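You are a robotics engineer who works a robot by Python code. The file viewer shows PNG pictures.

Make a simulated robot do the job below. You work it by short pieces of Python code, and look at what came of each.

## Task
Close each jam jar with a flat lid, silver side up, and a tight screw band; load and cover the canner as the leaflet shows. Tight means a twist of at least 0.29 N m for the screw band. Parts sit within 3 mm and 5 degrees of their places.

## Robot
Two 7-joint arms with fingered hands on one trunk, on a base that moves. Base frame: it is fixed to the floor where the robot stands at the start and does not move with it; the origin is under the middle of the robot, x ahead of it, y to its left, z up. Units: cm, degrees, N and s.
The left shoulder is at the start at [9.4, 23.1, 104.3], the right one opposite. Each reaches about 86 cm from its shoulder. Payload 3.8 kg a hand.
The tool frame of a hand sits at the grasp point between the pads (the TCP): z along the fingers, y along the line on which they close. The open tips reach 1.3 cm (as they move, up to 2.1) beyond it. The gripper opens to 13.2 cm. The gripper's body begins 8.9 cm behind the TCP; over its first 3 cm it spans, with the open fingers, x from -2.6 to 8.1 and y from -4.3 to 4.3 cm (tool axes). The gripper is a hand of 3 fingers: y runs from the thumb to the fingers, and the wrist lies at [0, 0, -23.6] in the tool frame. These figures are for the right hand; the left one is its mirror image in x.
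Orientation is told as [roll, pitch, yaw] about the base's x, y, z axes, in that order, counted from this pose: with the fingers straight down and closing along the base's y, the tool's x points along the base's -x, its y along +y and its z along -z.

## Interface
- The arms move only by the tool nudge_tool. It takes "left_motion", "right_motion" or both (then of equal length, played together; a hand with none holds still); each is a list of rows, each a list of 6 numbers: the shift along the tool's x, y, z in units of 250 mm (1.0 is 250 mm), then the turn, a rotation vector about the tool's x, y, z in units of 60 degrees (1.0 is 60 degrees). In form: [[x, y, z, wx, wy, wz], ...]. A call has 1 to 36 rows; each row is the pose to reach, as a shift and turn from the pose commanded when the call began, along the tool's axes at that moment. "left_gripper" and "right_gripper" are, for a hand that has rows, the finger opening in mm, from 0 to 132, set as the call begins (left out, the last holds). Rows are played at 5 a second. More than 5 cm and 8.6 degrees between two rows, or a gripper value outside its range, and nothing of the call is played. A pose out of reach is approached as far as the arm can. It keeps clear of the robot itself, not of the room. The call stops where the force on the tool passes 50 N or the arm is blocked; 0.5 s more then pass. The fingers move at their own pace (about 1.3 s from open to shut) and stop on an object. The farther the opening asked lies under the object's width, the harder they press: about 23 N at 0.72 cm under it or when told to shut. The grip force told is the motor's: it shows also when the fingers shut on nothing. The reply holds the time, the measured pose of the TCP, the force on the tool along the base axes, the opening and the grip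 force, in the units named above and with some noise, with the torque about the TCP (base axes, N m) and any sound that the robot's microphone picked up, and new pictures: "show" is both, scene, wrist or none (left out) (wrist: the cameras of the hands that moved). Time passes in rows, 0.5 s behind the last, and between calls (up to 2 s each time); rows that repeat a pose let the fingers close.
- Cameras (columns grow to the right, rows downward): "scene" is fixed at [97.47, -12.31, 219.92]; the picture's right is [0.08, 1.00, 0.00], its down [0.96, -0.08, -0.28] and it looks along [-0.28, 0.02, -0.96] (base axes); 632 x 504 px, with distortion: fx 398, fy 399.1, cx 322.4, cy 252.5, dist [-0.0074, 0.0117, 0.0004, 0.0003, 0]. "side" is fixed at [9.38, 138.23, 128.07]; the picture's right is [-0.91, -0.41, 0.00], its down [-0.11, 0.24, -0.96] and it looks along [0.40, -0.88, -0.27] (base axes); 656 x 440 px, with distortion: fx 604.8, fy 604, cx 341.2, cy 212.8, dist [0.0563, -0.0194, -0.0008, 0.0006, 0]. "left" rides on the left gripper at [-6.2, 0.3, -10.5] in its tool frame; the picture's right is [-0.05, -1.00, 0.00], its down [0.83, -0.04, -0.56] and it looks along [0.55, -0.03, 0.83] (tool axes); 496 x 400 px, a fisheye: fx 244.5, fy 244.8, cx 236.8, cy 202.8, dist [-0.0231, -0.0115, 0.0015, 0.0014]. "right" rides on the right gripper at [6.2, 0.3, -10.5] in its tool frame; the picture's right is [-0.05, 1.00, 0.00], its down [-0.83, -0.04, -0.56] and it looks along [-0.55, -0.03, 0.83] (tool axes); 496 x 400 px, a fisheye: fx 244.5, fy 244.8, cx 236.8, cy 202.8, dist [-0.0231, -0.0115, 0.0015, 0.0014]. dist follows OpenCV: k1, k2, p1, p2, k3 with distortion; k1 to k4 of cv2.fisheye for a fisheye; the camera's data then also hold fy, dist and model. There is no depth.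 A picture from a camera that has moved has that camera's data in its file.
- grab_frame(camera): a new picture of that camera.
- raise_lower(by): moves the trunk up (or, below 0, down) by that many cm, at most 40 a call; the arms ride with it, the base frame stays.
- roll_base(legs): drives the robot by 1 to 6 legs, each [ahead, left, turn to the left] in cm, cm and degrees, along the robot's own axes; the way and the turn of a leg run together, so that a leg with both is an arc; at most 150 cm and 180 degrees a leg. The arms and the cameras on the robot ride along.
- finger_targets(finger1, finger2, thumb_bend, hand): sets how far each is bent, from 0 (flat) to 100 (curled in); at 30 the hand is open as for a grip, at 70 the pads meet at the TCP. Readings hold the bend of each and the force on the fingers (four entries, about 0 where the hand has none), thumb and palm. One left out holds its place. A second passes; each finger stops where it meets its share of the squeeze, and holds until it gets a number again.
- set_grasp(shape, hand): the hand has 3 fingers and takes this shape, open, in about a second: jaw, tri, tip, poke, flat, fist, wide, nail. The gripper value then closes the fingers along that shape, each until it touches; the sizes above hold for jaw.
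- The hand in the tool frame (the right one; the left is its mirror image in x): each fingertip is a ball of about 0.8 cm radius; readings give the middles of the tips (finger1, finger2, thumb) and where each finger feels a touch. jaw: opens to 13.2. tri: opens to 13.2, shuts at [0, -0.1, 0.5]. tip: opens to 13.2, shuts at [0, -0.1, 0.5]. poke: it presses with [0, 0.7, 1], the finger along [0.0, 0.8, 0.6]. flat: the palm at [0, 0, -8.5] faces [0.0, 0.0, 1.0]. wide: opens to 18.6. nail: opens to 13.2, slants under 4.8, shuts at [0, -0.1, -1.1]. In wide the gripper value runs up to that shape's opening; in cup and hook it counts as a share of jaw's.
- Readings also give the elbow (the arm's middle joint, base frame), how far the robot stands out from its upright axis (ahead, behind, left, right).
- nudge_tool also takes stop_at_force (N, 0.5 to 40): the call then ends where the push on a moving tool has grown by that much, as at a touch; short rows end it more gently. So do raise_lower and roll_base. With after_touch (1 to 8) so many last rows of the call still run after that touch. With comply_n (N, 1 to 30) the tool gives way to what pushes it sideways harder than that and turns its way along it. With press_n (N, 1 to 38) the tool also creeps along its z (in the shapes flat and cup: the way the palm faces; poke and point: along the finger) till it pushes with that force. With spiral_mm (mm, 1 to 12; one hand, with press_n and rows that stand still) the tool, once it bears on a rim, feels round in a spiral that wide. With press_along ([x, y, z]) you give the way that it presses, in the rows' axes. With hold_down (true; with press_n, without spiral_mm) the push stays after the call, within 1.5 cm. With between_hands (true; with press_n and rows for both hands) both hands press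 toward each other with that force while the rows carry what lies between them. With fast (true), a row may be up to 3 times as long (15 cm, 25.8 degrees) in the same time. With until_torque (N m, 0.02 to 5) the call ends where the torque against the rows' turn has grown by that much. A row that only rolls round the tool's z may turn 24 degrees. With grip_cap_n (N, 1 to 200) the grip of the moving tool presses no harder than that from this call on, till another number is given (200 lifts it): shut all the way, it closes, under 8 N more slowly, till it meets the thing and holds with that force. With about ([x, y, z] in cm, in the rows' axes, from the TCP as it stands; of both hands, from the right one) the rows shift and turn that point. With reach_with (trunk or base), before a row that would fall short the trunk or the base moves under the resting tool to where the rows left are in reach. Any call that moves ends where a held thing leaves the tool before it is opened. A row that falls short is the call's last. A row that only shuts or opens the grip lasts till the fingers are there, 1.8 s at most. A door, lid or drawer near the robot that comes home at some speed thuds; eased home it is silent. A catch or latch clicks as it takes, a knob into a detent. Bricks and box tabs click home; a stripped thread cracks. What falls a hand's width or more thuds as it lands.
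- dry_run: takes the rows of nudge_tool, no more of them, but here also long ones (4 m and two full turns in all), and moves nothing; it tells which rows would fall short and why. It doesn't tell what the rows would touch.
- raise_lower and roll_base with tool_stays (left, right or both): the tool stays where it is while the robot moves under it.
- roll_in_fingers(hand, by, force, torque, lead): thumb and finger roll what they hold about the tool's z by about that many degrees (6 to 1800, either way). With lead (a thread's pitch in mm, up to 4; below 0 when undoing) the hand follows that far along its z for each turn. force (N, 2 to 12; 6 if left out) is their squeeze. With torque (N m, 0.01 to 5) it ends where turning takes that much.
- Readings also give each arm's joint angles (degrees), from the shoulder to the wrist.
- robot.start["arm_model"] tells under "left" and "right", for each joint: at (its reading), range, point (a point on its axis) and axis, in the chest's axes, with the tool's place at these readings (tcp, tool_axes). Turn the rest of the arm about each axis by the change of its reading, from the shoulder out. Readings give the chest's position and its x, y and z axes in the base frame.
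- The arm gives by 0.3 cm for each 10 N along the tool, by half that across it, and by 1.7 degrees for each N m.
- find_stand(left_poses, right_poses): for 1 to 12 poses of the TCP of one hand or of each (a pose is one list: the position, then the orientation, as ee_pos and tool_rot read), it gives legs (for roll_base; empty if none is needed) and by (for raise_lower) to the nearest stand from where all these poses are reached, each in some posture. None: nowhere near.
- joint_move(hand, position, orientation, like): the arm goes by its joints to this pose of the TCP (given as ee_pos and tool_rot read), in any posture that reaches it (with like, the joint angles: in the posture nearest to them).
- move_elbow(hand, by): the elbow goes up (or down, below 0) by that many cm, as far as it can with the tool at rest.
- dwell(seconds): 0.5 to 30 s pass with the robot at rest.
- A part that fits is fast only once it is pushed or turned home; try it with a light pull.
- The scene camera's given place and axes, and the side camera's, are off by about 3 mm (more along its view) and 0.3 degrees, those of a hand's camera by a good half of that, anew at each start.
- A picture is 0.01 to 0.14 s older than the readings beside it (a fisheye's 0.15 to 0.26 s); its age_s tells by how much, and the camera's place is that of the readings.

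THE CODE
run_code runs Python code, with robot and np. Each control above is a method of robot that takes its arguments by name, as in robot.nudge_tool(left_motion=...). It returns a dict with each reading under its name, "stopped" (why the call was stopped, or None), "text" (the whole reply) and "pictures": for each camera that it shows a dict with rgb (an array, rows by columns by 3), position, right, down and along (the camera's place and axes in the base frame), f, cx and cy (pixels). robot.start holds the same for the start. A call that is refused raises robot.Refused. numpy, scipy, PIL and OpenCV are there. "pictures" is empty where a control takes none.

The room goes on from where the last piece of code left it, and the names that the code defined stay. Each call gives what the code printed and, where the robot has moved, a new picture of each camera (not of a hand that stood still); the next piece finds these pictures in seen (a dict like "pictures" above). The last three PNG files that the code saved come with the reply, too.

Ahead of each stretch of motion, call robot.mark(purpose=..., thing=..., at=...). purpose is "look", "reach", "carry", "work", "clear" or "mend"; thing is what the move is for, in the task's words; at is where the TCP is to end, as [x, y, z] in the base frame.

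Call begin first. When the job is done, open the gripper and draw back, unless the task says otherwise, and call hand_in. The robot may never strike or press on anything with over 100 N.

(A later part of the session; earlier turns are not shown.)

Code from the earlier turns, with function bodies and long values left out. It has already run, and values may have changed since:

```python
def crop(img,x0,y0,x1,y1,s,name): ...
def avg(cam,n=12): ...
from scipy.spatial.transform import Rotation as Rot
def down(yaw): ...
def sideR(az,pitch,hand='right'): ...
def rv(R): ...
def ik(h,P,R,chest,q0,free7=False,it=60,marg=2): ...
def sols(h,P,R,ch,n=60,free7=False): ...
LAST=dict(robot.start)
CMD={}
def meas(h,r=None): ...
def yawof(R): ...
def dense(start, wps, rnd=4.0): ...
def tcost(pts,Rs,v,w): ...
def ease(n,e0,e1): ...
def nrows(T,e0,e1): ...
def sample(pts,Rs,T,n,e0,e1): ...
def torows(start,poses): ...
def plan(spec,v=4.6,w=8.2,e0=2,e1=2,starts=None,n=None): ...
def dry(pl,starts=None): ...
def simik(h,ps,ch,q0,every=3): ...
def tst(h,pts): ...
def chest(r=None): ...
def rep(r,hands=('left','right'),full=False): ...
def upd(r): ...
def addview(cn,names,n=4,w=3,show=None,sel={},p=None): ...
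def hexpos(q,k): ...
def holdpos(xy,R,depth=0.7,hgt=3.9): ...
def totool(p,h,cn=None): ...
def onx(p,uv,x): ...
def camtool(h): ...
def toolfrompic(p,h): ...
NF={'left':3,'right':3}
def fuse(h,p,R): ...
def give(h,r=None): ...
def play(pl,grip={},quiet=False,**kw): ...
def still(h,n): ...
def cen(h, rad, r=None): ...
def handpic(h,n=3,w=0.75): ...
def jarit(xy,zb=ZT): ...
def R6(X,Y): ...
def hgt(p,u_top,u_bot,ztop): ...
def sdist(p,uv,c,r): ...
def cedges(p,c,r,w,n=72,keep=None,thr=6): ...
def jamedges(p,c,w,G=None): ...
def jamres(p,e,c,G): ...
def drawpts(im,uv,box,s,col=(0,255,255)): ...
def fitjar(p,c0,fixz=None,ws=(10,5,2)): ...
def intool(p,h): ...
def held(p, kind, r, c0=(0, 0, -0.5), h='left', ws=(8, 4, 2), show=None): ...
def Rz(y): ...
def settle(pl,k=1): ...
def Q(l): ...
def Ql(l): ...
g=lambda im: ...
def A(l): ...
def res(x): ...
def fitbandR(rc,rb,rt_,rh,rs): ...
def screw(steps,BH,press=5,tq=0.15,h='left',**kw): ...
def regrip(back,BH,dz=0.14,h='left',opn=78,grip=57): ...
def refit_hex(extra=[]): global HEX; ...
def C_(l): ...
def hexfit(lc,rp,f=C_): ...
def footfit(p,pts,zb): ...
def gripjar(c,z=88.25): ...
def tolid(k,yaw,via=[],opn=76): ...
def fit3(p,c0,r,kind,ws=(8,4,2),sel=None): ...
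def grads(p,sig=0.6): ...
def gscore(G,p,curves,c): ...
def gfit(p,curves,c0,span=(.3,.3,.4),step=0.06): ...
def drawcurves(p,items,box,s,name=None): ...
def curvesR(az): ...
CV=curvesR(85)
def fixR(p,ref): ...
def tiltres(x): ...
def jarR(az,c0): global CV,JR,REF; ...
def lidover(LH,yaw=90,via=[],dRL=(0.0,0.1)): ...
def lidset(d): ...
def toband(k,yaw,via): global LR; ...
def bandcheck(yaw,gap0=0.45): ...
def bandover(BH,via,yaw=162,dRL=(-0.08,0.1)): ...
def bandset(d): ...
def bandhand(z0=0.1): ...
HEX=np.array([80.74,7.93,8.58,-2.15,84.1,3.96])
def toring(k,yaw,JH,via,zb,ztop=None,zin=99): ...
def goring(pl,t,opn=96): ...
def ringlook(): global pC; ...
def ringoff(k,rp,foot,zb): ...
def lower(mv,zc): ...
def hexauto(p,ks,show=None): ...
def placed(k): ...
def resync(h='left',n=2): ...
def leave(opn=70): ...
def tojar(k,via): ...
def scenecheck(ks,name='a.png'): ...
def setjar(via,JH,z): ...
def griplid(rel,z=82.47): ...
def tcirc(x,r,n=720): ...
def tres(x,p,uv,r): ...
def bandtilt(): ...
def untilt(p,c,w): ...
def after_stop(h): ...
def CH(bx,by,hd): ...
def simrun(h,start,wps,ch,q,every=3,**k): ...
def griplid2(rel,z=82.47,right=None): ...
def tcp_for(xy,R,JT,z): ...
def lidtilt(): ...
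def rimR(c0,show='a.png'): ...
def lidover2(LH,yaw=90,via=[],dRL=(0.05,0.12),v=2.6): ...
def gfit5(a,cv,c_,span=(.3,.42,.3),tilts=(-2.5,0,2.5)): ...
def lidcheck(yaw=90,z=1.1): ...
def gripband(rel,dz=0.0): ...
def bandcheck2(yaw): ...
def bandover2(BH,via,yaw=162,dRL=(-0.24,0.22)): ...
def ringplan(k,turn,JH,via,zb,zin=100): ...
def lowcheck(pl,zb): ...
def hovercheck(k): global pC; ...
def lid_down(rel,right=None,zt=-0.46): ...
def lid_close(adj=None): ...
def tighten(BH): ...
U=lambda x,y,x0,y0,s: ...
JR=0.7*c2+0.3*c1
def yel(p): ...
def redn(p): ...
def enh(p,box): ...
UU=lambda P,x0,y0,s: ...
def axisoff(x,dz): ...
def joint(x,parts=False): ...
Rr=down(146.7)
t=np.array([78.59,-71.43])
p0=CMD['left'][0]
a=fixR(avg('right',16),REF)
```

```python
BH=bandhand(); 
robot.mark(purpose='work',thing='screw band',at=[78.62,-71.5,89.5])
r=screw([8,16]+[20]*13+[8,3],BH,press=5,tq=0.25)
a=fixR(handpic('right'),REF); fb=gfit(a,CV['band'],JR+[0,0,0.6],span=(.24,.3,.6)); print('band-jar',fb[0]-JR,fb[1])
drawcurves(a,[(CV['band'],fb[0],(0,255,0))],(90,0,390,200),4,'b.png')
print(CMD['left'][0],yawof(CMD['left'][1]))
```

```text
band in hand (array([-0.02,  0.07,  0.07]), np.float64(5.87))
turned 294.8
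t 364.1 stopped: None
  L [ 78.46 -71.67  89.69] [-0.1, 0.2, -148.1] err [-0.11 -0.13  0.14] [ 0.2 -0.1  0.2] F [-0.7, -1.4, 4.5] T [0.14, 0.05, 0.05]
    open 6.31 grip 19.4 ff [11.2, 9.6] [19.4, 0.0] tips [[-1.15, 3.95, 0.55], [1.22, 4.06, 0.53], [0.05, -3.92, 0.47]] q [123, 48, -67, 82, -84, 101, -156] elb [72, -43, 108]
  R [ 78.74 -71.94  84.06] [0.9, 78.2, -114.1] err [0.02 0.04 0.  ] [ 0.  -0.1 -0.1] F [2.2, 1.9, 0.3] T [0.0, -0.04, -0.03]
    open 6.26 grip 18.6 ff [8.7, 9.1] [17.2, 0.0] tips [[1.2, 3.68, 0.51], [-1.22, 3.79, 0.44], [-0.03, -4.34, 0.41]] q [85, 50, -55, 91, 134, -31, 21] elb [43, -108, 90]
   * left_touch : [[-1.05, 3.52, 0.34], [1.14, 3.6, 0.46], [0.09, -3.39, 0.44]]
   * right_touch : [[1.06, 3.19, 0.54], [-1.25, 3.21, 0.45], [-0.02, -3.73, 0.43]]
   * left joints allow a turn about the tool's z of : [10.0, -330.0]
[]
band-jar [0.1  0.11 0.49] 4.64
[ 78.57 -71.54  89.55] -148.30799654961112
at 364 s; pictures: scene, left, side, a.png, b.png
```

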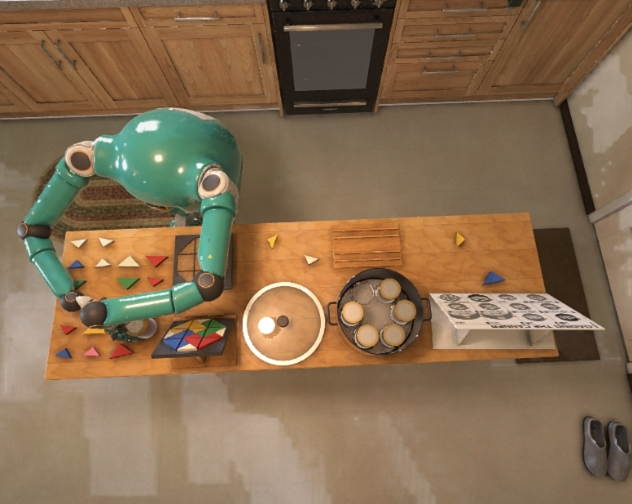

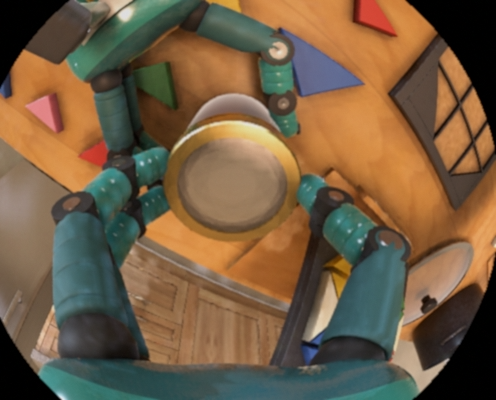

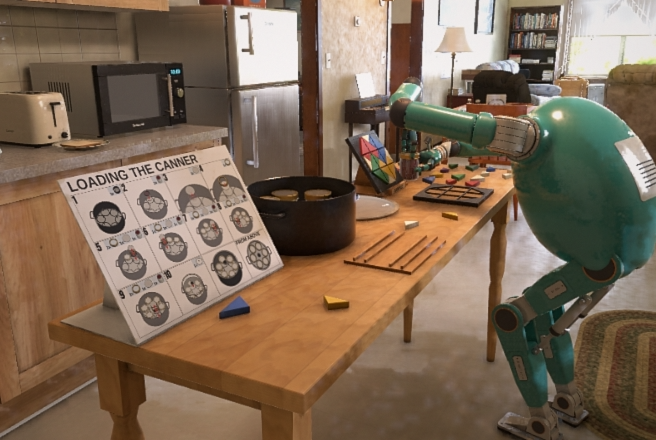

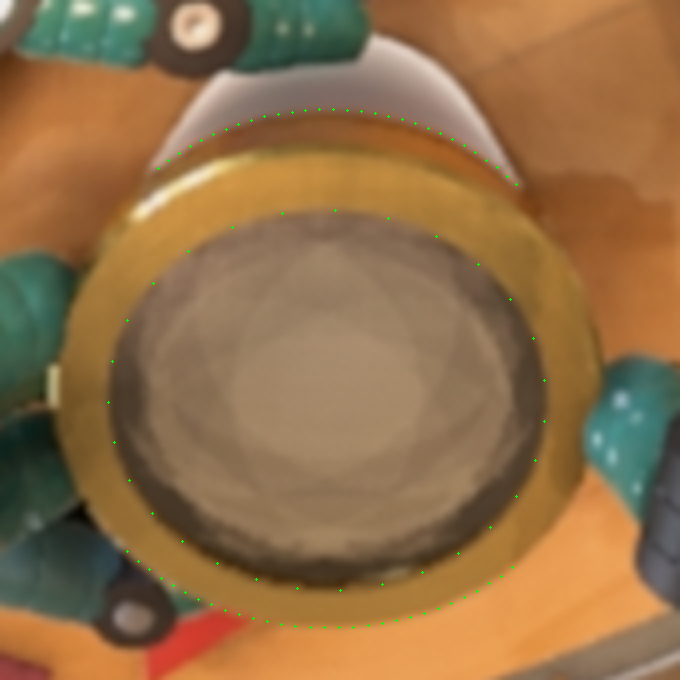

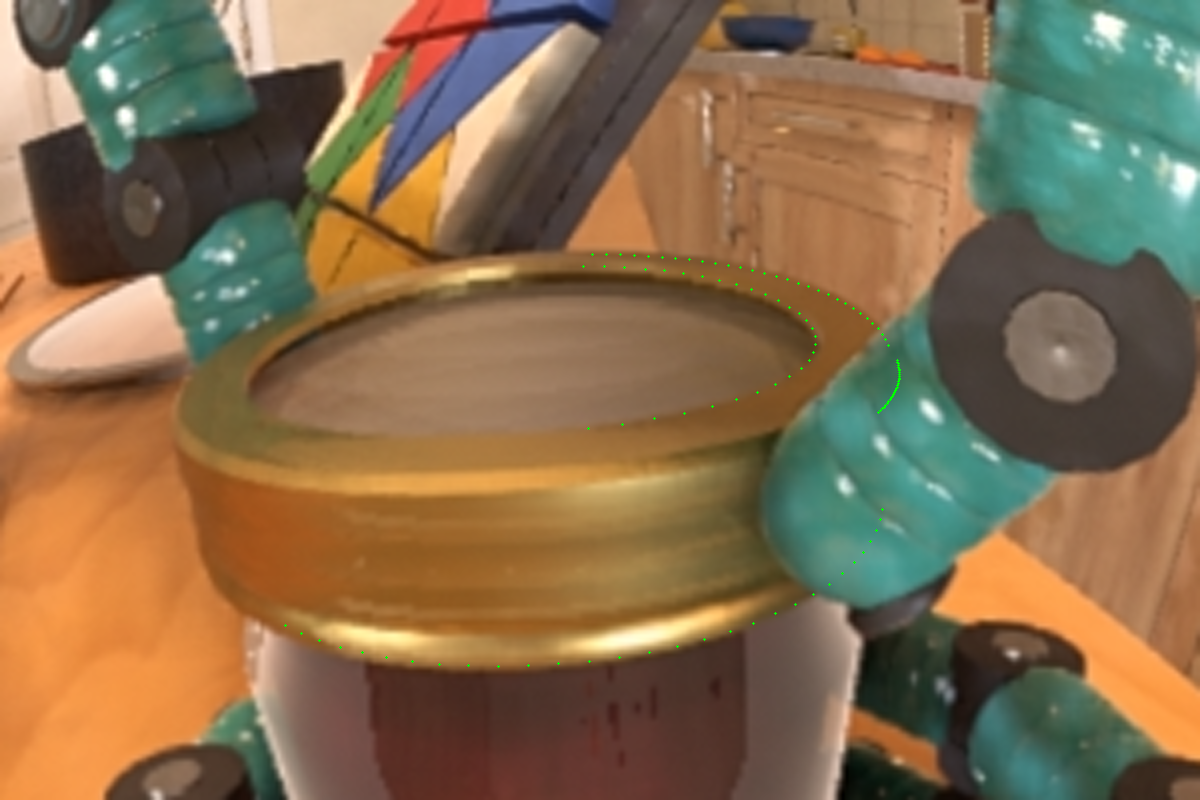

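```python
robot.mark(purpose='work',thing='screw band',at=[78.55,-71.58,89.6])
CMD['left']=(CMD['left'][0]+[-0.04,-0.05,0],CMD['left'][1])
r=regrip(210,[0,0.07,0],dz=0.0)
BH=bandhand(0.1)
```

```text
t 368.1 stopped: None
  L [ 78.73 -71.55  89.37] [-0.2, 0.1, 61.9] err [ 0.1   0.14 -0.18] [-0.2 -0.2  0.2] F [-0.2, -0.4, -0.2] T [-0.01, 0.0, -0.02]
    open 7.86 grip 0.0 ff [0.0, 0.0] [0.1, 0.0] tips [[-1.18, 4.67, 0.5], [1.11, 4.74, 0.56], [0.01, -4.88, 0.4]] q [127, 50, -76, 82, -79, 95, 53] elb [71, -43, 110]
   * right_touch : [[1.12, 3.14, 0.48], [-1.2, 3.19, 0.46], [0.04, -3.7, 0.41]]
   * left joints allow a turn about the tool's z of : [220.0, -120.0]
t 369.8 stopped: None
  L [ 78.7  -71.65  89.35] [-0.2, 0.2, 61.8] err [ 0.07  0.04 -0.2 ] [-0.3 -0.1  0.1] F [0.7, 0.3, -0.6] T [-0.01, -0.02, 0.0]
    open 6.31 grip 19.1 ff [9.9, 9.9] [19.8, 0.0] tips [[-1.28, 3.94, 0.55], [1.22, 3.98, 0.57], [0.02, -4.12, 0.41]] q [127, 50, -76, 82, -79, 95, 53] elb [71, -43, 110]
   * left_mean force : [0.13, -0.18, 0.06]
   * left_touch : [[-0.96, 3.42, 0.54], [0.9, 3.6, 0.53], [0.01, -3.49, 0.39]]
   * right_mean force : [-0.04, 0.63, -0.1]
   * right_touch : [[1.04, 3.21, 0.45], [-1.21, 3.18, 0.52], [0.04, -3.7, 0.42]]
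   * left joints allow a turn about the tool's z of : [220.0, -120.0]
band in hand (array([-0.07, -0.02,  0.41]), np.float64(6.18))
at 370 s; pictures: scene, left, side, a.png
```

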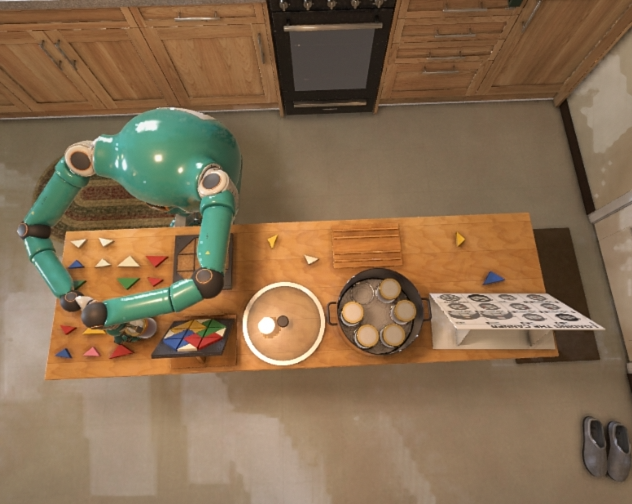

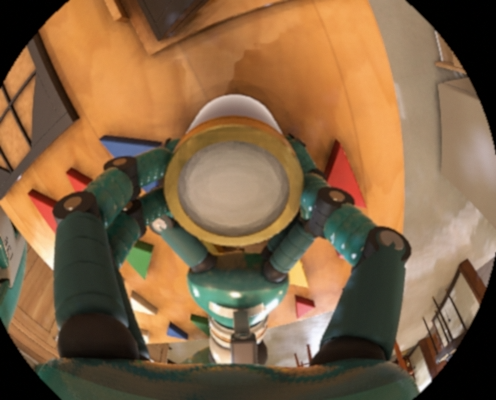

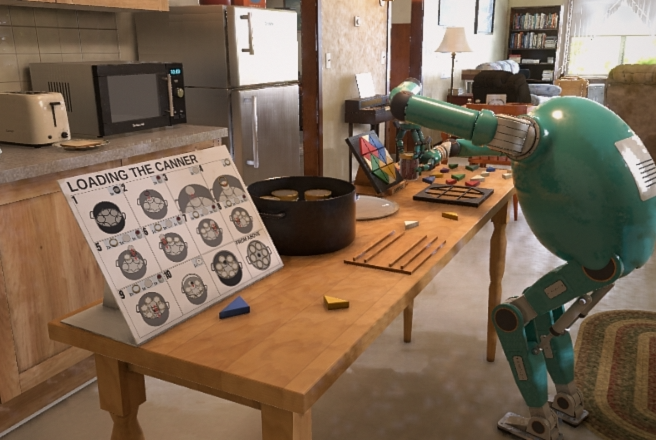

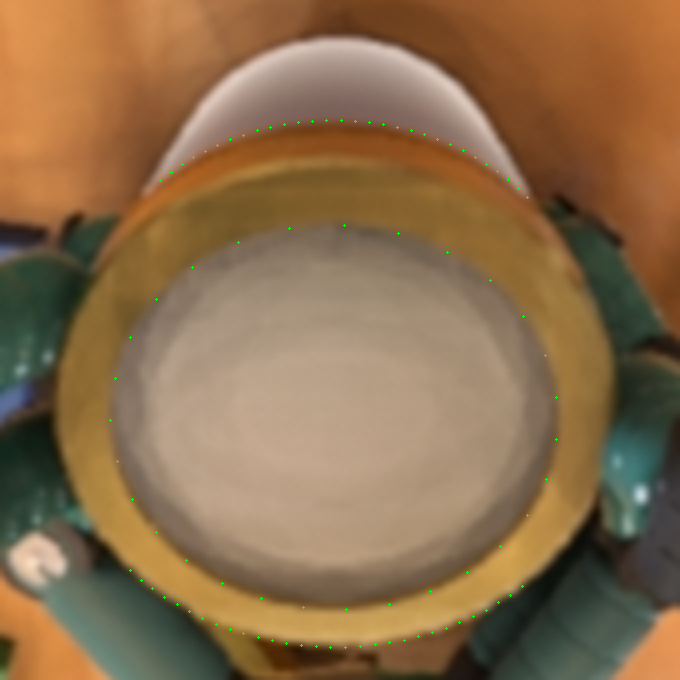

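```python
CMD['left']=(np.array([78.66,-71.62,89.37]),CMD['left'][1])
r=screw([5,9]+[12]*8+[10,9,7,5]+[3]*20,BH,press=4,tq=0.36)
if r['stopped']:
    after_stop('left'); after_stop('right')
    tz=(r['left_wrist_torque'][2]-r['right_wrist_torque'][2])/2; need=float(np.clip((0.45-tz)/0.085,1,3.4)); print('twist now',tz,'need',need)
    r=screw([need/2,need/2,0],BH,press=None,tq=None)
BH=bandhand(0.4)
a=fixR(handpic('right'),REF); fb=gfit(a,CV['band'],JR+[0,0,0.25],span=(.24,.3,.6)); print('band-jar',fb[0]-JR,fb[1])
drawcurves(a,[(CV['band'],fb[0],(0,255,0))],(90,0,390,200),4,'b.png')
```

```text
turned 168.9
t 375.3 stopped: stopped in row 25 (left hand): the torque grew by the amount asked; the commanded pose is now the measured one
  L [ 78.57 -71.69  89.01] [0.0, -0.2, -107.2] err [-0.08  0.08  0.02] [-0.2  0.   0.3] F [0.7, -0.7, 0.7] T [0.0, 0.0, 0.16]
    open 6.31 grip 19.1 ff [9.6, 10.5] [19.9, 0.0] tips [[-1.28, 3.94, 0.55], [1.22, 3.98, 0.57], [0.02, -4.12, 0.41]] q [122, 48, -67, 82, -84, 101, -116] elb [72, -43, 107]
  R [ 78.8  -71.93  84.06] [0.5, 78.2, -115.2] err [ 0.08  0.05 -0.  ] [ 0.1  0.  -0.8] F [0.5, 0.3, 0.1] T [-0.01, 0.0, -0.19]
    open 6.29 grip 18.4 ff [8.5, 8.8] [17.4, 0.1] tips [[1.2, 3.68, 0.51], [-1.26, 3.7, 0.5], [-0.03, -4.34, 0.41]] q [85, 50, -55, 91, 134, -30, 22] elb [43, -108, 89]
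   * left_touch : [[-0.99, 3.4, 0.42], [0.94, 3.59, 0.48], [0.03, -3.46, 0.33]]
   * right_touch : [[1.2, 3.13, 0.48], [-1.27, 3.32, 0.51], [0.07, -3.73, 0.43]]
   * left joints allow a turn about the tool's z of : [50.0, -290.0]
['stopped in row 25 (left hand): the torque grew by the amount asked; the commanded pose is now the measured one']
twist now 0.175 need 3.235294117647059
turned 3.0
t 376.0 stopped: None
  L [ 78.56 -71.69  89.01] [-0.1, -0.1, -110.2] err [ 0.   -0.01  0.  ] [0.1 0.1 0.2] F [-0.9, -0.7, 0.1] T [0.0, -0.02, 0.49]
    open 6.31 grip 18.8 ff [8.8, 11.4] [20.4, 0.0] tips [[-1.28, 3.94, 0.55], [1.22, 3.98, 0.57], [0.02, -4.12, 0.41]] q [122, 48, -67, 82, -85, 101, -118] elb [72, -43, 107]
  R [ 78.88 -71.97  83.97] [0.3, 78.2, -115.8] err [ 0.09 -0.03 -0.09] [ 0.   0.  -0.4] F [0.7, 0.4, 0.2] T [0.04, 0.02, -0.43]
    open 6.31 grip 20.0 ff [9.2, 9.6] [18.3, 0.0] tips [[1.2, 3.68, 0.51], [-1.26, 3.7, 0.5], [0.03, -4.27, 0.46]] q [85, 50, -55, 92, 134, -30, 22] elb [43, -108, 90]
   * left_touch : [[-1.01, 3.41, 0.5], [1.05, 3.42, 0.49], [0.07, -3.51, 0.43]]
   * right_touch : [[1.19, 3.05, 0.52], [-1.18, 3.13, 0.43], [0.05, -3.64, 0.49]]
   * left joints allow a turn about the tool's z of : [50.0, -290.0]
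[]
band in hand (array([-0.08, -0.05,  0.33]), np.float64(5.49))
band-jar [-0.09 -0.    0.31] 5.21
at 376 s; pictures: scene, left, side, a.png, b.png
```

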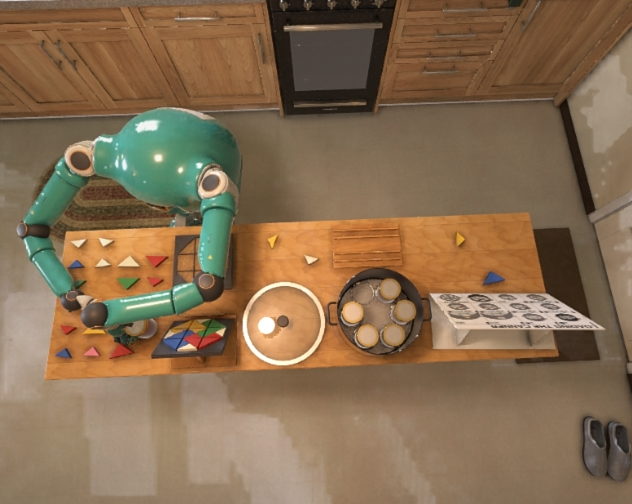

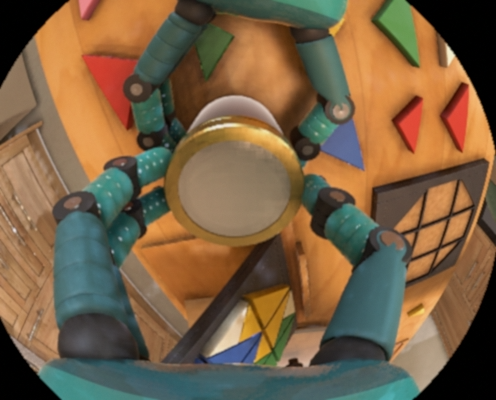

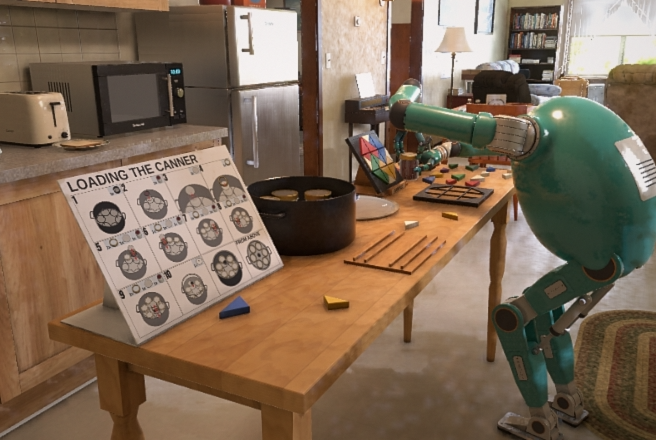

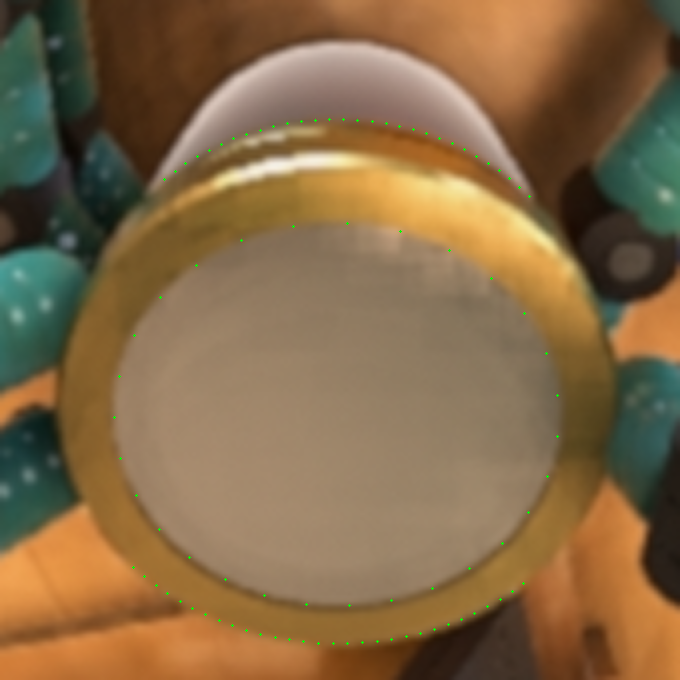

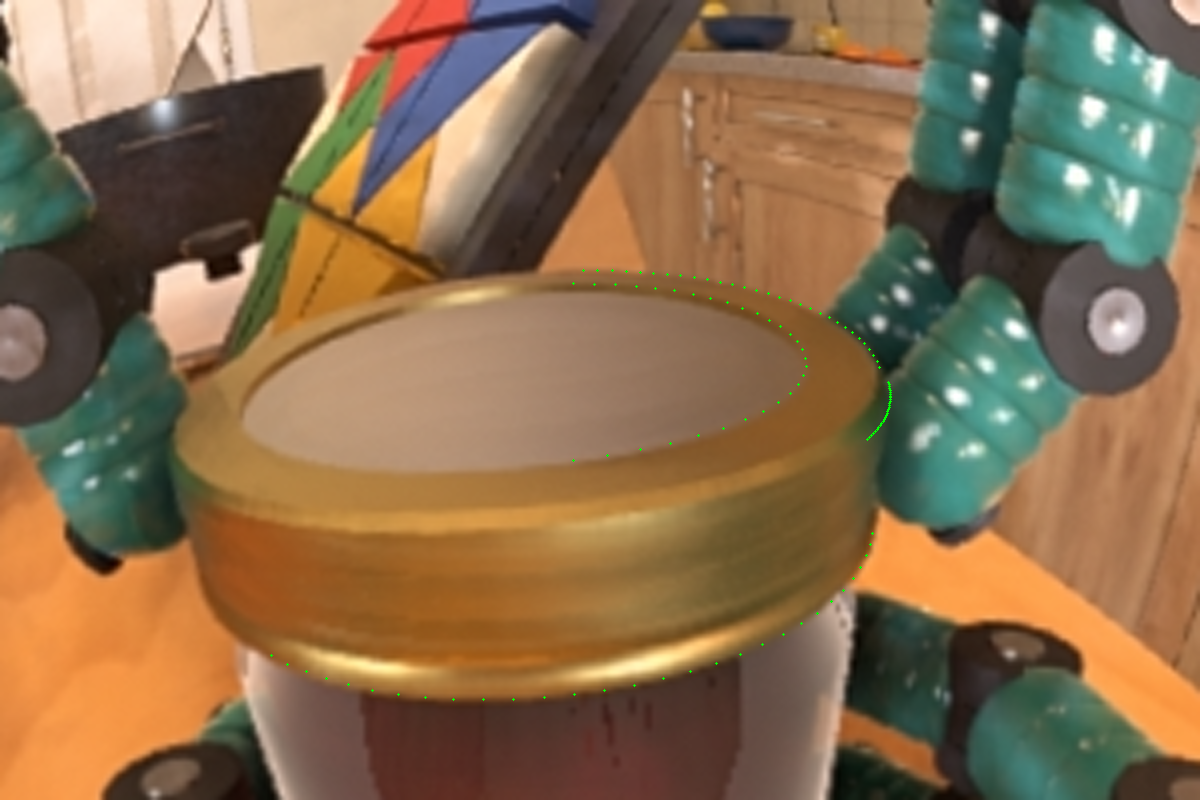

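```python
pL=CMD['left'][0].copy(); pR=CMD['right'][0].copy(); print(pL,pR,yawof(CMD['left'][1]))
zb=pL[2]-79.95; print('zb',zb)
u=np.array([np.cos(np.radians(65)),np.sin(np.radians(65)),0])
wl=[([pL[0],pL[1],94.5],0,2.5),([69.5,-62,100],35,6),([68.5,-40,104],60)]
wr=[(pR-7.5*u+[0,0,2.2],None,3),([68,-83,96],sideR(60,14))]
pl=plan({'left':wl,'right':wr},v=4.2,e0=2,e1=2)
for (p,R),(q,S) in zip(pl['left'],pl['right']): print(p.round(1),round(yawof(R),1),q.round(1))
print(dry(pl))
```

```text
[ 78.56 -71.68  89.01] [ 78.79 -71.94  84.06] -110.4353137864145
zb 9.057048965573586
[ 78.6 -71.7  90.4] -110.4 [ 78.6 -72.4  84.2]
[ 78.5 -71.6  93.1] -110.4 [ 78.1 -73.3  84.5]
[ 76.9 -69.9  95.5] -104.4 [ 77.5 -74.7  85. ]
[ 74.9 -67.7  96.7] -96.3 [ 76.9 -76.1  85.4]
[ 72.9 -65.6  98. ] -88.3 [ 76.2 -77.4  86. ]
[ 71.1 -63.1  99.1] -80.2 [ 75.4 -78.5  86.7]
[ 70.  -60.4 100. ] -72.1 [ 74.5 -79.3  87.8]
[ 69.4 -57.6 100.8] -64.0 [ 73.5 -79.9  88.9]
[ 69.2 -54.7 101.3] -55.9 [ 72.6 -80.4  90.1]
[ 69.  -51.7 101.9] -47.8 [ 71.7 -80.9  91.3]
[ 68.9 -48.8 102.4] -39.7 [ 70.8 -81.4  92.5]
[ 68.8 -45.9 102.9] -31.6 [ 69.8 -82.   93.6]
[ 68.6 -42.9 103.5] -23.5 [ 68.9 -82.5  94.8]
[ 68.5 -41.  103.8] -18.1 [ 68.3 -82.8  95.6]
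[ 68.5 -40.  104. ] -15.4 [ 68. -83.  96.]
every row is in reach
left fingertips at the last pose, as now bent (base frame): [[71.1, -36.6, 103.6], [68.9, -35.8, 103.6], [67.8, -43.9, 103.7]]
right fingertips at the last pose, as now bent (base frame): [[71.7, -84.2, 97.0], [71.4, -84.7, 94.7], [64.6, -80.5, 95.9]]
at 376 s; pictures: scene, side
```

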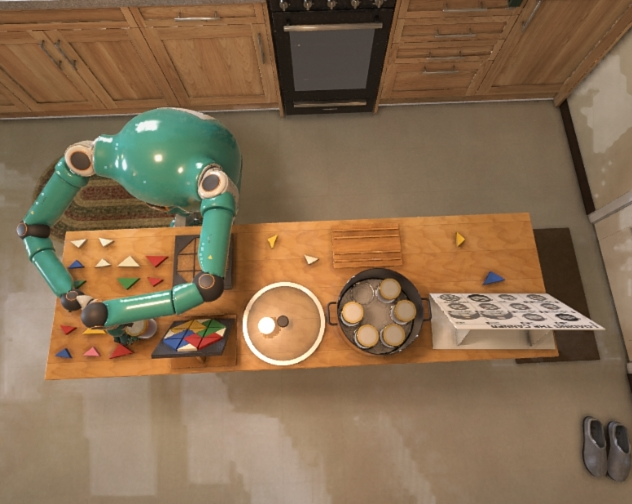

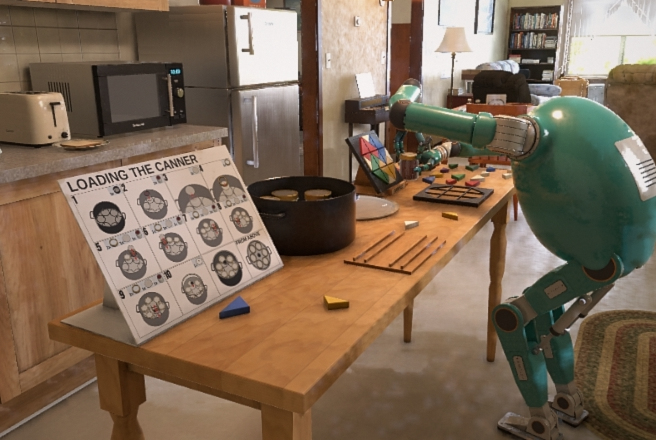

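```python
robot.mark(purpose='clear',thing='jam jar',at=[68,-83,96])
r=play({'right':still('right',1)},grip={'right':96})
robot.mark(purpose='carry',thing='jam jar',at=[73.2,3.9,90.3])
wl=[([pL[0],pL[1],97.5],0,3),([69.5,-62,101.5],33,6),([68.5,-40,104],62)]
pl=plan({'left':wl,'right':wr},v=4.2,e0=2,e1=2)
r=play(pl)
print(r['text'].split('robot x')[1][:300])
```

```text
t 377.6 stopped: None
  R [ 78.8  -71.88  84.13] [0.5, 78.1, -114.9] err [0.01 0.06 0.07] [-0.1  0.   0.3] F [0.1, -0.3, 0.0] T [0.0, 0.03, 0.02]
    open 9.48 grip 0.1 ff [0.0, 0.0] [0.0, 0.0] tips [[1.21, 5.59, 0.48], [-1.25, 5.64, 0.61], [0.0, -5.72, 0.47]] q [85, 50, -55, 91, 134, -31, 22] elb [43, -108, 90]
   * left_mean force : [-0.67, 0.27, 0.35]
   * left_touch : [[-0.97, 3.4, 0.49], [0.85, 3.48, 0.47], [0.03, -3.52, 0.31]]
   * right_mean force : [0.48, -0.06, -0.12]
   * right joints allow a turn about the tool's z of : [170.0, -210.0]
t 381.3 stopped: None
  L [ 68.91 -39.95 104.26] [0.2, -0.1, -15.9] err [0.41 0.05 0.26] [ 0.2  0.  -0.4] F [-0.4, 0.0, -3.5] T [0.0, 0.01, -0.04]
    open 6.31 grip 19.1 ff [10.3, 9.2] [18.6, 0.0] tips [[-1.28, 3.94, 0.55], [1.22, 3.98, 0.57], [0.02, -4.12, 0.41]] q [146, 105, -75, 115, -57, 115, -37] elb [57, -16, 114]
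  R [ 68.07 -83.09  95.93] [0.3, 76.1, -119.1] err [ 0.07 -0.09 -0.07] [ 0.1 -0.1  0.6] F [0.5, -0.2, -0.3] T [0.03, 0.03, -0.01]
    open 9.48 grip 0.1 ff [0.0, 0.0] [0.0, 0.1] tips [[1.21, 5.59, 0.48], [-1.25, 5.64, 0.61], [0.0, -5.72, 0.47]] q [78, 82, -41, 116, 144, -32, 32] elb [30, -117, 99]
   * left_touch : [[-0.99, 3.39, 0.53], [0.88, 3.45, 0.43], [0.04, -3.57, 0.4]]
   * left joints allow a turn about the tool's z of : [130.0, -210.0]
   * right joints allow a turn about the tool's z of : [150.0, -230.0]
, y, heading: [22.19, -59.9, -19.5]
stands out: [57.9, 28.4, 59.7, 58.1]
chest position: [27.27, -61.44, 102.11]
chest axes: [[0.8059, -0.2863, -0.5182], [0.3347, 0.9423, -0.0001], [0.4883, -0.1734, 0.8553]]
at 381 s; pictures: scene, right, left, side
```

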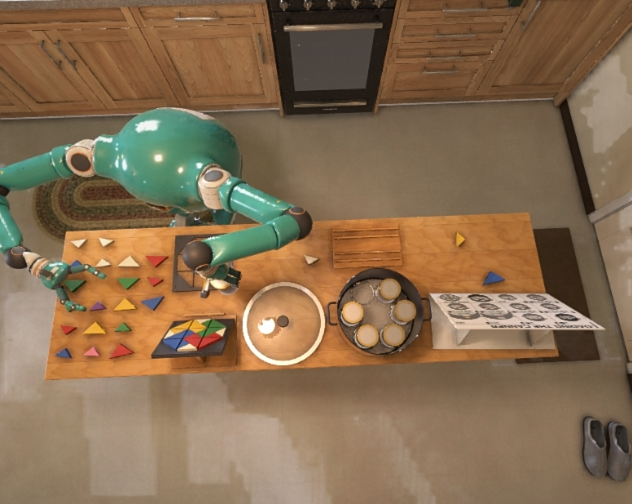

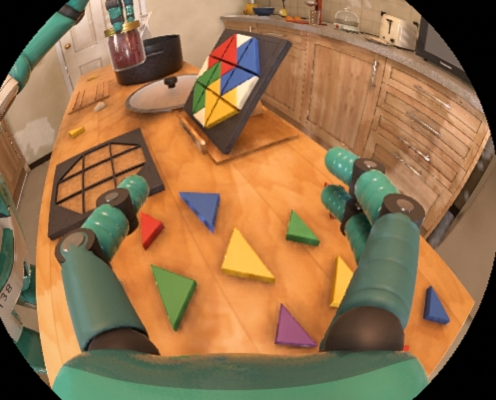

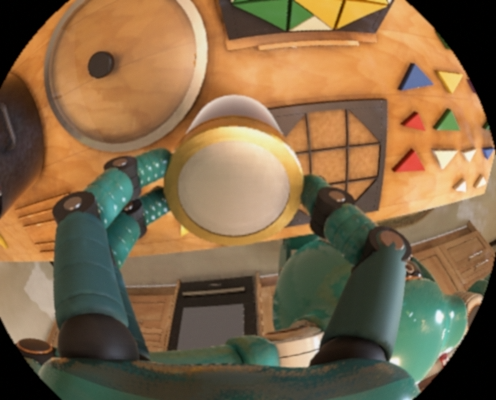

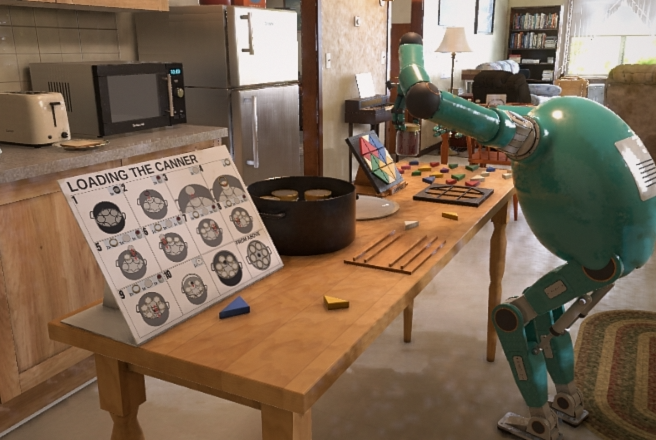

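```python
PK1=handpic('left',n=10,w=1.0); PKr=handpic('right',n=10,w=1.0)
hd=np.radians(-19.5); d=np.array([0.2,22.0])
leg=[float(d@[np.cos(hd),np.sin(hd)]),float(d@[-np.sin(hd),np.cos(hd)]),0]; print(leg)
robot.mark(purpose='carry',thing='jam jar',at=[69.1,-18,104.2])
r=robot.roll_base(legs=[leg]); upd(r); rep(r)
for h in CMD: CMD[h]=meas(h); NF[h]=1
print(r['text'].split('robot x')[1][:300])
PK2=handpic('left',n=10,w=1.0)
```

```text
[-7.155222604924524, 20.80487417587468, 0]
t 389.9 stopped: None
  L [ 69.14 -18.16 104.19] [0.4, 0.0, -16.3] err [ 0.5  21.82  0.07] [ 0.4  0.1 -0.8] F [0.1, 0.0, -5.0] T [0.03, 0.05, 0.03]
    open 6.31 grip 18.5 ff [10.4, 9.2] [18.6, 0.0] tips [[-1.28, 3.94, 0.55], [1.22, 3.98, 0.57], [0.02, -4.12, 0.41]] q [146, 105, -75, 115, -57, 115, -37] elb [58, 6, 114]
  R [ 68.35 -61.35  95.88] [0.2, 76.2, -119.5] err [ 0.33 21.68 -0.1 ] [ 0.1 -0.1  0.3] F [-0.3, 0.1, -0.5] T [0.01, 0.01, -0.02]
    open 9.48 grip 0.0 ff [0.0, 0.0] [0.0, 0.1] tips [[1.21, 5.59, 0.48], [-1.25, 5.64, 0.61], [0.0, -5.72, 0.47]] q [78, 82, -41, 116, 144, -32, 32] elb [30, -95, 100]
   * left_touch : [[-0.94, 3.36, 0.53], [0.94, 3.44, 0.5], [0.07, -3.49, 0.37]]
, y, heading: [22.48, -38.01, -19.6]
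stands out: [57.9, 28.4, 59.7, 58.2]
chest position: [27.59, -39.7, 102.16]
chest axes: [[0.8053, -0.2874, -0.5186], [0.3363, 0.9418, 0.0002], [0.4883, -0.1745, 0.855]]
at 390 s; pictures: scene, right, left, side
```

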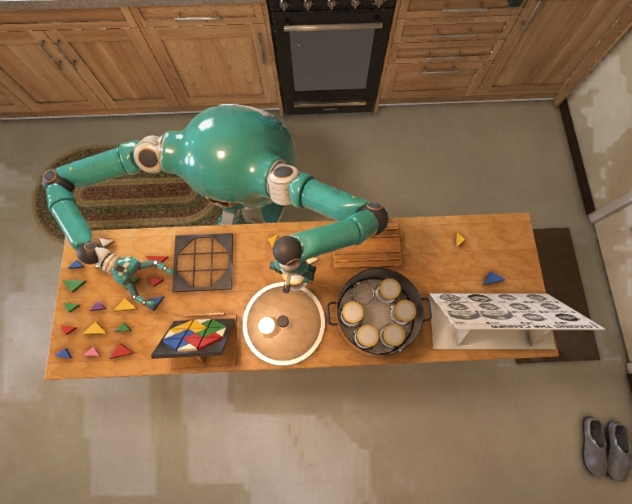

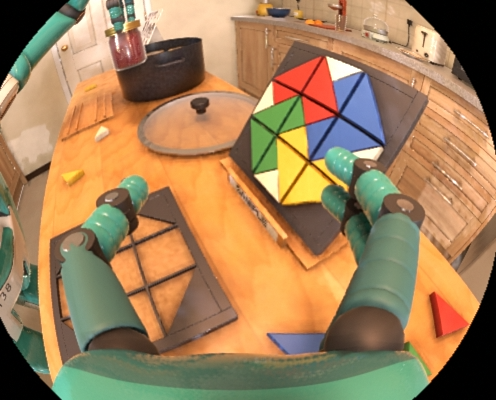

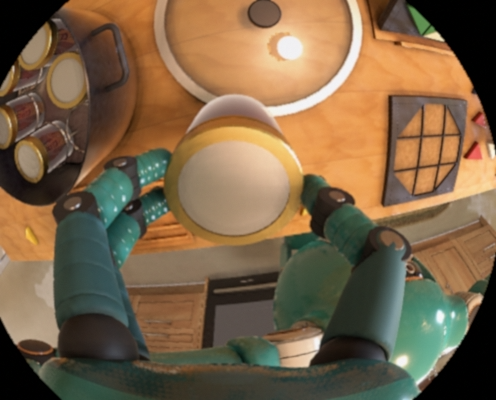

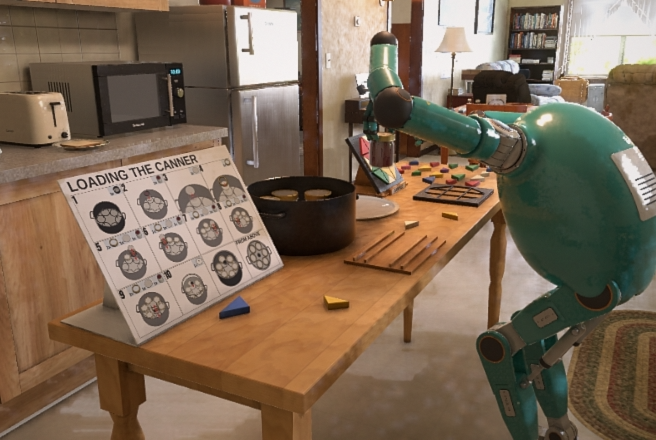

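```python
PKr2=handpic('right',n=10,w=1.0)
after_stop('left'); print(CMD['left'][0], rv(CMD['left'][1]@down(-16).T)*57.3)
BH=bandhand(0.33)
k='nr'; c=hexpos(HEX,k); yaw=38; t=c-Rz(yaw)@BH; print(c,t)
wps=[([t[0]-0.3,t[1]-1.5,104.8],down(yaw-4),3.0),([t[0],t[1],100],down(yaw),2),([t[0],t[1],84.1+zb+1.3],down(yaw))]
pl=settle(plan({'left':wps},v=4.2,e0=2,e1=3),2)
for (p,R) in pl['left']: print(p.round(2),round(yawof(R),1), round(np.linalg.norm(p[:2]-HEX[:2]),2), round(p[2]-zb,1))
print(dry(pl)); lowcheck(pl,zb)
```

```text
[ 69.14 -18.16 104.34] [ 0.38 -0.11 -0.3 ]
band in hand (array([-0.1 , -0.02,  0.22]), np.float64(5.48))
[73.15  3.92 84.1 ] [73.22  4.   83.88]
[ 69.32 -17.17 104.36] -13.8 27.57 95.3
[ 69.68 -15.18 104.41] -8.9 25.62 95.3
[ 70.23 -12.21 104.47] -1.5 22.72 95.4
[ 70.77  -9.23 104.54] 5.9 19.84 95.5
[ 71.32  -6.25 104.61] 13.3 17.03 95.5
[ 71.86  -3.28 104.67] 20.8 14.3 95.6
[ 72.41  -0.3  104.74] 28.2 11.71 95.7
[ 72.94   2.56 103.67] 34.7 9.47 94.6
[ 73.19   3.82 100.14] 37.9 8.6 91.1
[73.22  4.   97.3 ] 38.0 8.49 88.2
[73.22  4.   95.41] 38.0 8.49 86.3
[73.22  4.   94.46] 38.0 8.49 85.4
[73.22  4.   94.46] 38.0 8.49 85.4
[73.22  4.   94.46] 38.0 8.49 85.4
left hand would fall short: row 2, 3, 4, 5, 6, 7, 8, 9, 10 (row 2: joint 1, 6 at its end (1 is at the shoulder); short by 0.6 cm and 1.0 degrees; another posture of the arm reaches the last pose; with reach_with the robot looks for a place from which the rows are in reach)
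left fingertips at the last pose, as now bent (base frame): [[71.8, 7.8, 93.7], [69.8, 6.4, 93.7], [75.8, 0.8, 93.9]]
at 390 s; pictures: scene, side, a.png
```

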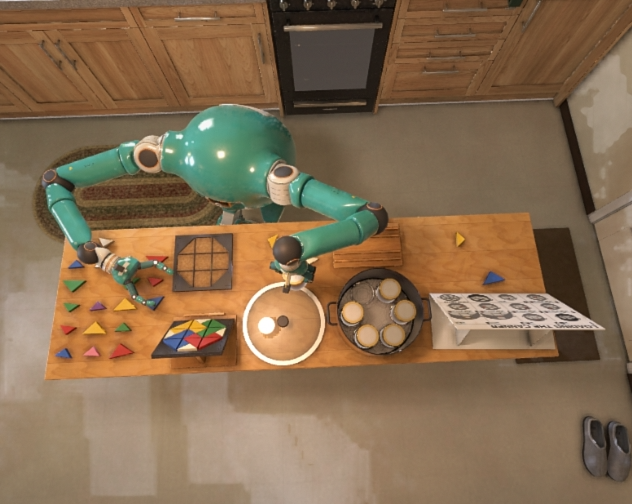

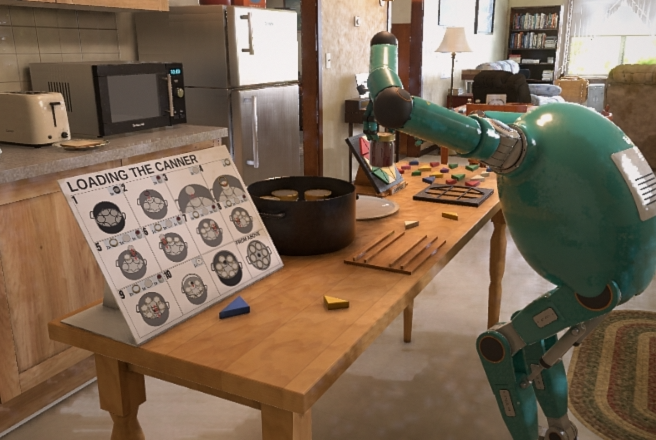

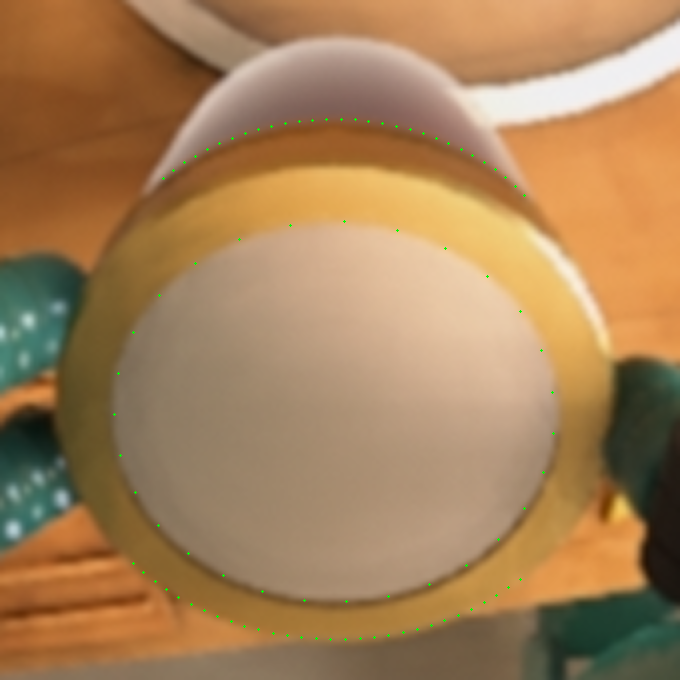

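```python
print(robot.start['arm_model']['left'].keys() if isinstance(robot.start['arm_model']['left'],dict) else '')
try: print([j['range'] for j in robot.start['arm_model']['left']['joints']])
except Exception as e: print(e)
for via in ([([73,-11,104.2],None,5)],[([75,-11,104.2],None,5)],[([77,-10,104.2],None,5)],[([79,-10,104.2],None,5)]):
    for dx in (0,1.0):
        wps=via+[([t[0]+dx,t[1]-0.5,104.3],down(yaw-4),2.5),([t[0],t[1],100],down(yaw),2),([t[0],t[1],84.1+zb+1.3],down(yaw))]
        pl=settle(plan({'left':wps},v=4.2,e0=2,e1=3),2)
        print(via,dx,dry(pl).split('\n')[0])
```

```text
dict_keys(['at', 'range', 'point', 'axis', 'slides', 'tcp', 'tool_axes'])
'joints'
[([73, -11, 104.2], None, 5)] 0 left hand would fall short: row 3, 4, 5, 6, 7, 8, 9, 10 (row 3: joint 1, 6 at its end (1 is at the shoulder); short by 3.5 cm and 8.0 degrees; another posture of the arm reaches the last pose; with reach_with the robot looks for a place from which the rows are in reach)
[([73, -11, 104.2], None, 5)] 1.0 left hand would fall short: row 3, 4, 5, 6, 7, 8, 9, 10 (row 3: joint 1, 6 at its end (1 is at the shoulder); short by 3.5 cm and 8.0 degrees; another posture of the arm reaches the last pose; with reach_with the robot looks for a place from which the rows are in reach)
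[([75, -11, 104.2], None, 5)] 0 left hand would fall short: row 3, 4, 5, 6, 7, 8, 9 (row 3: joint 1, 6 at its end (1 is at the shoulder); short by 2.3 cm and 5.0 degrees; another posture of the arm reaches the last pose; with reach_with the robot looks for a place from which the rows are in reach)
[([75, -11, 104.2], None, 5)] 1.0 left hand would fall short: row 3, 4, 5, 6, 7, 8, 9 (row 3: joint 1, 6 at its end (1 is at the shoulder); short by 2.3 cm and 5.0 degrees; another posture of the arm reaches the last pose; with reach_with the robot looks for a place from which the rows are in reach)
[([77, -10, 104.2], None, 5)] 0 left hand would fall short: row 4, 5, 6, 7, 8, 9 (row 4: joint 1, 6 at its end (1 is at the shoulder); short by 4.0 cm and 8.0 degrees; another posture of the arm reaches the last pose; with reach_with the robot looks for a place from which the rows are in reach)
[([77, -10, 104.2], None, 5)] 1.0 left hand would fall short: row 4, 5, 6, 7, 8, 9 (row 4: joint 1, 6 at its end (1 is at the shoulder); short by 4.0 cm and 8.0 degrees; another posture of the arm reaches the last pose; with reach_with the robot looks for a place from which the rows are in reach)
[([79, -10, 104.2], None, 5)] 0 left hand would fall short: row 4, 5, 6, 7, 8, 9 (row 4: joint 1, 6 at its end (1 is at the shoulder); short by 1.1 cm and 2.0 degrees; another posture of the arm reaches the last pose; with reach_with the robot looks for a place from which the rows are in reach)
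[([79, -10, 104.2], None, 5)] 1.0 left hand would fall short: row 5, 6, 7, 8, 9 (row 5: joint 1, 6 at its end (1 is at the shoulder); short by 4.2 cm and 8.0 degrees; another posture of the arm reaches the last pose; with reach_with the robot looks for a place from which the rows are in reach)
at 390 s; pictures: scene, side
```

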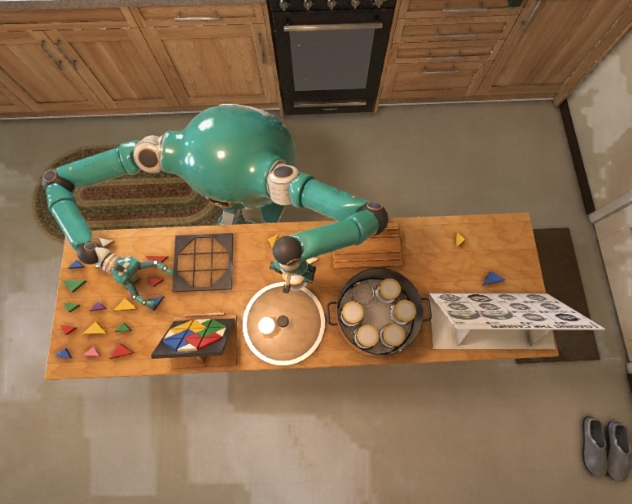

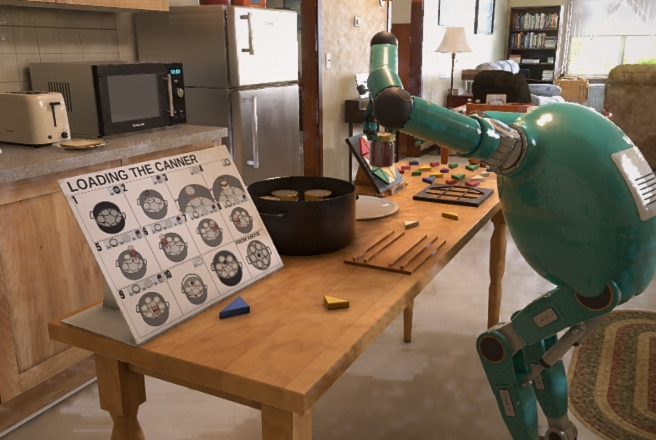

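```python
ch=chest(); qn=np.array(LAST['left_joint angles'])
print('shoulder',ik('left',CMD['left'][0],CMD['left'][1],ch,qn)[2][[0,1,3,5]].round(1))
def zmax(xy,ch,lean=0,marg=1):
    lo=None
    q=qn.copy()
    sh=ik('left',CMD['left'][0],CMD['left'][1],ch,qn,it=1)[2][1]; az=np.arctan2(xy[1]-sh[1],xy[0]-sh[0])
    Rl=Rot.from_rotvec(np.radians(lean)*np.array([np.sin(az),-np.cos(az),0])).as_matrix()@down(38)
    for z in np.arange(88,112,1.0):
        q2,e,pts=ik('left',[xy[0],xy[1],z],Rl,ch,q,free7=True,it=150,marg=marg)
        if e>0.1: break
        lo=(z,q2.round(0),pts[3].round(0)); q=q2
    return lo
for xy in [(69.1,-18.2),(71,-8),(76,-8),(73.2,4),(75,2),(80.6,-24),(80.7,-8),(80.7,0),(80.7,7.9)]:
    print(xy,zmax(xy,ch),'| lean8',zmax(xy,ch,8)[0])
```

```text
shoulder [[ 35.  -23.9 101.1]
 [ 39.2 -19.3 104.2]
 [ 56.8   5.6 115. ]
 [ 69.1 -18.3 128. ]]
(69.1, -18.2) (np.float64(105.0), array([165., 104., -95., 114., -57., 114.,  16.]), array([ 57.,   6., 115.])) | lean8 106.0
(71, -8) (np.float64(111.0), array([ 61., 131.,  -3.,  92., -50., 114., -16.]), array([ 48.,   6., 121.])) | lean8 111.0
(76, -8) (np.float64(111.0), array([ 39., 130.,  13.,  80., -53., 113., -22.]), array([ 52.,   3., 121.])) | lean8 111.0
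(73.2, 4) (np.float64(111.0), array([ 66., 134., -23.,  75., -56., 114., -42.]), array([ 47.,   6., 121.])) | lean8 111.0
(75, 2) (np.float64(111.0), array([ 58., 132., -14.,  74., -57., 114., -40.]), array([ 49.,   5., 121.])) | lean8 111.0
(80.6, -24) (np.float64(111.0), array([ 163.,   81., -100.,   79.,  -62.,  114.,    1.]), array([ 62.,  -4., 121.])) | lean8 111.0
(80.7, -8) (np.float64(104.0), array([ 167.,  104., -110.,   87.,  -73.,  114.,  -16.]), array([ 57.,   5., 115.])) | lean8 106.0
(80.7, 0) (np.float64(111.0), array([ 26., 132.,  14.,  58., -57., 113., -43.]), array([ 54.,   2., 121.])) | lean8 111.0
(80.7, 7.9) (np.float64(111.0), array([ 21., 133.,   7.,  41., -57., 114., -61.]), array([ 55.,   1., 121.])) | lean8 111.0
at 390 s; pictures: none, as the robot has not moved
```

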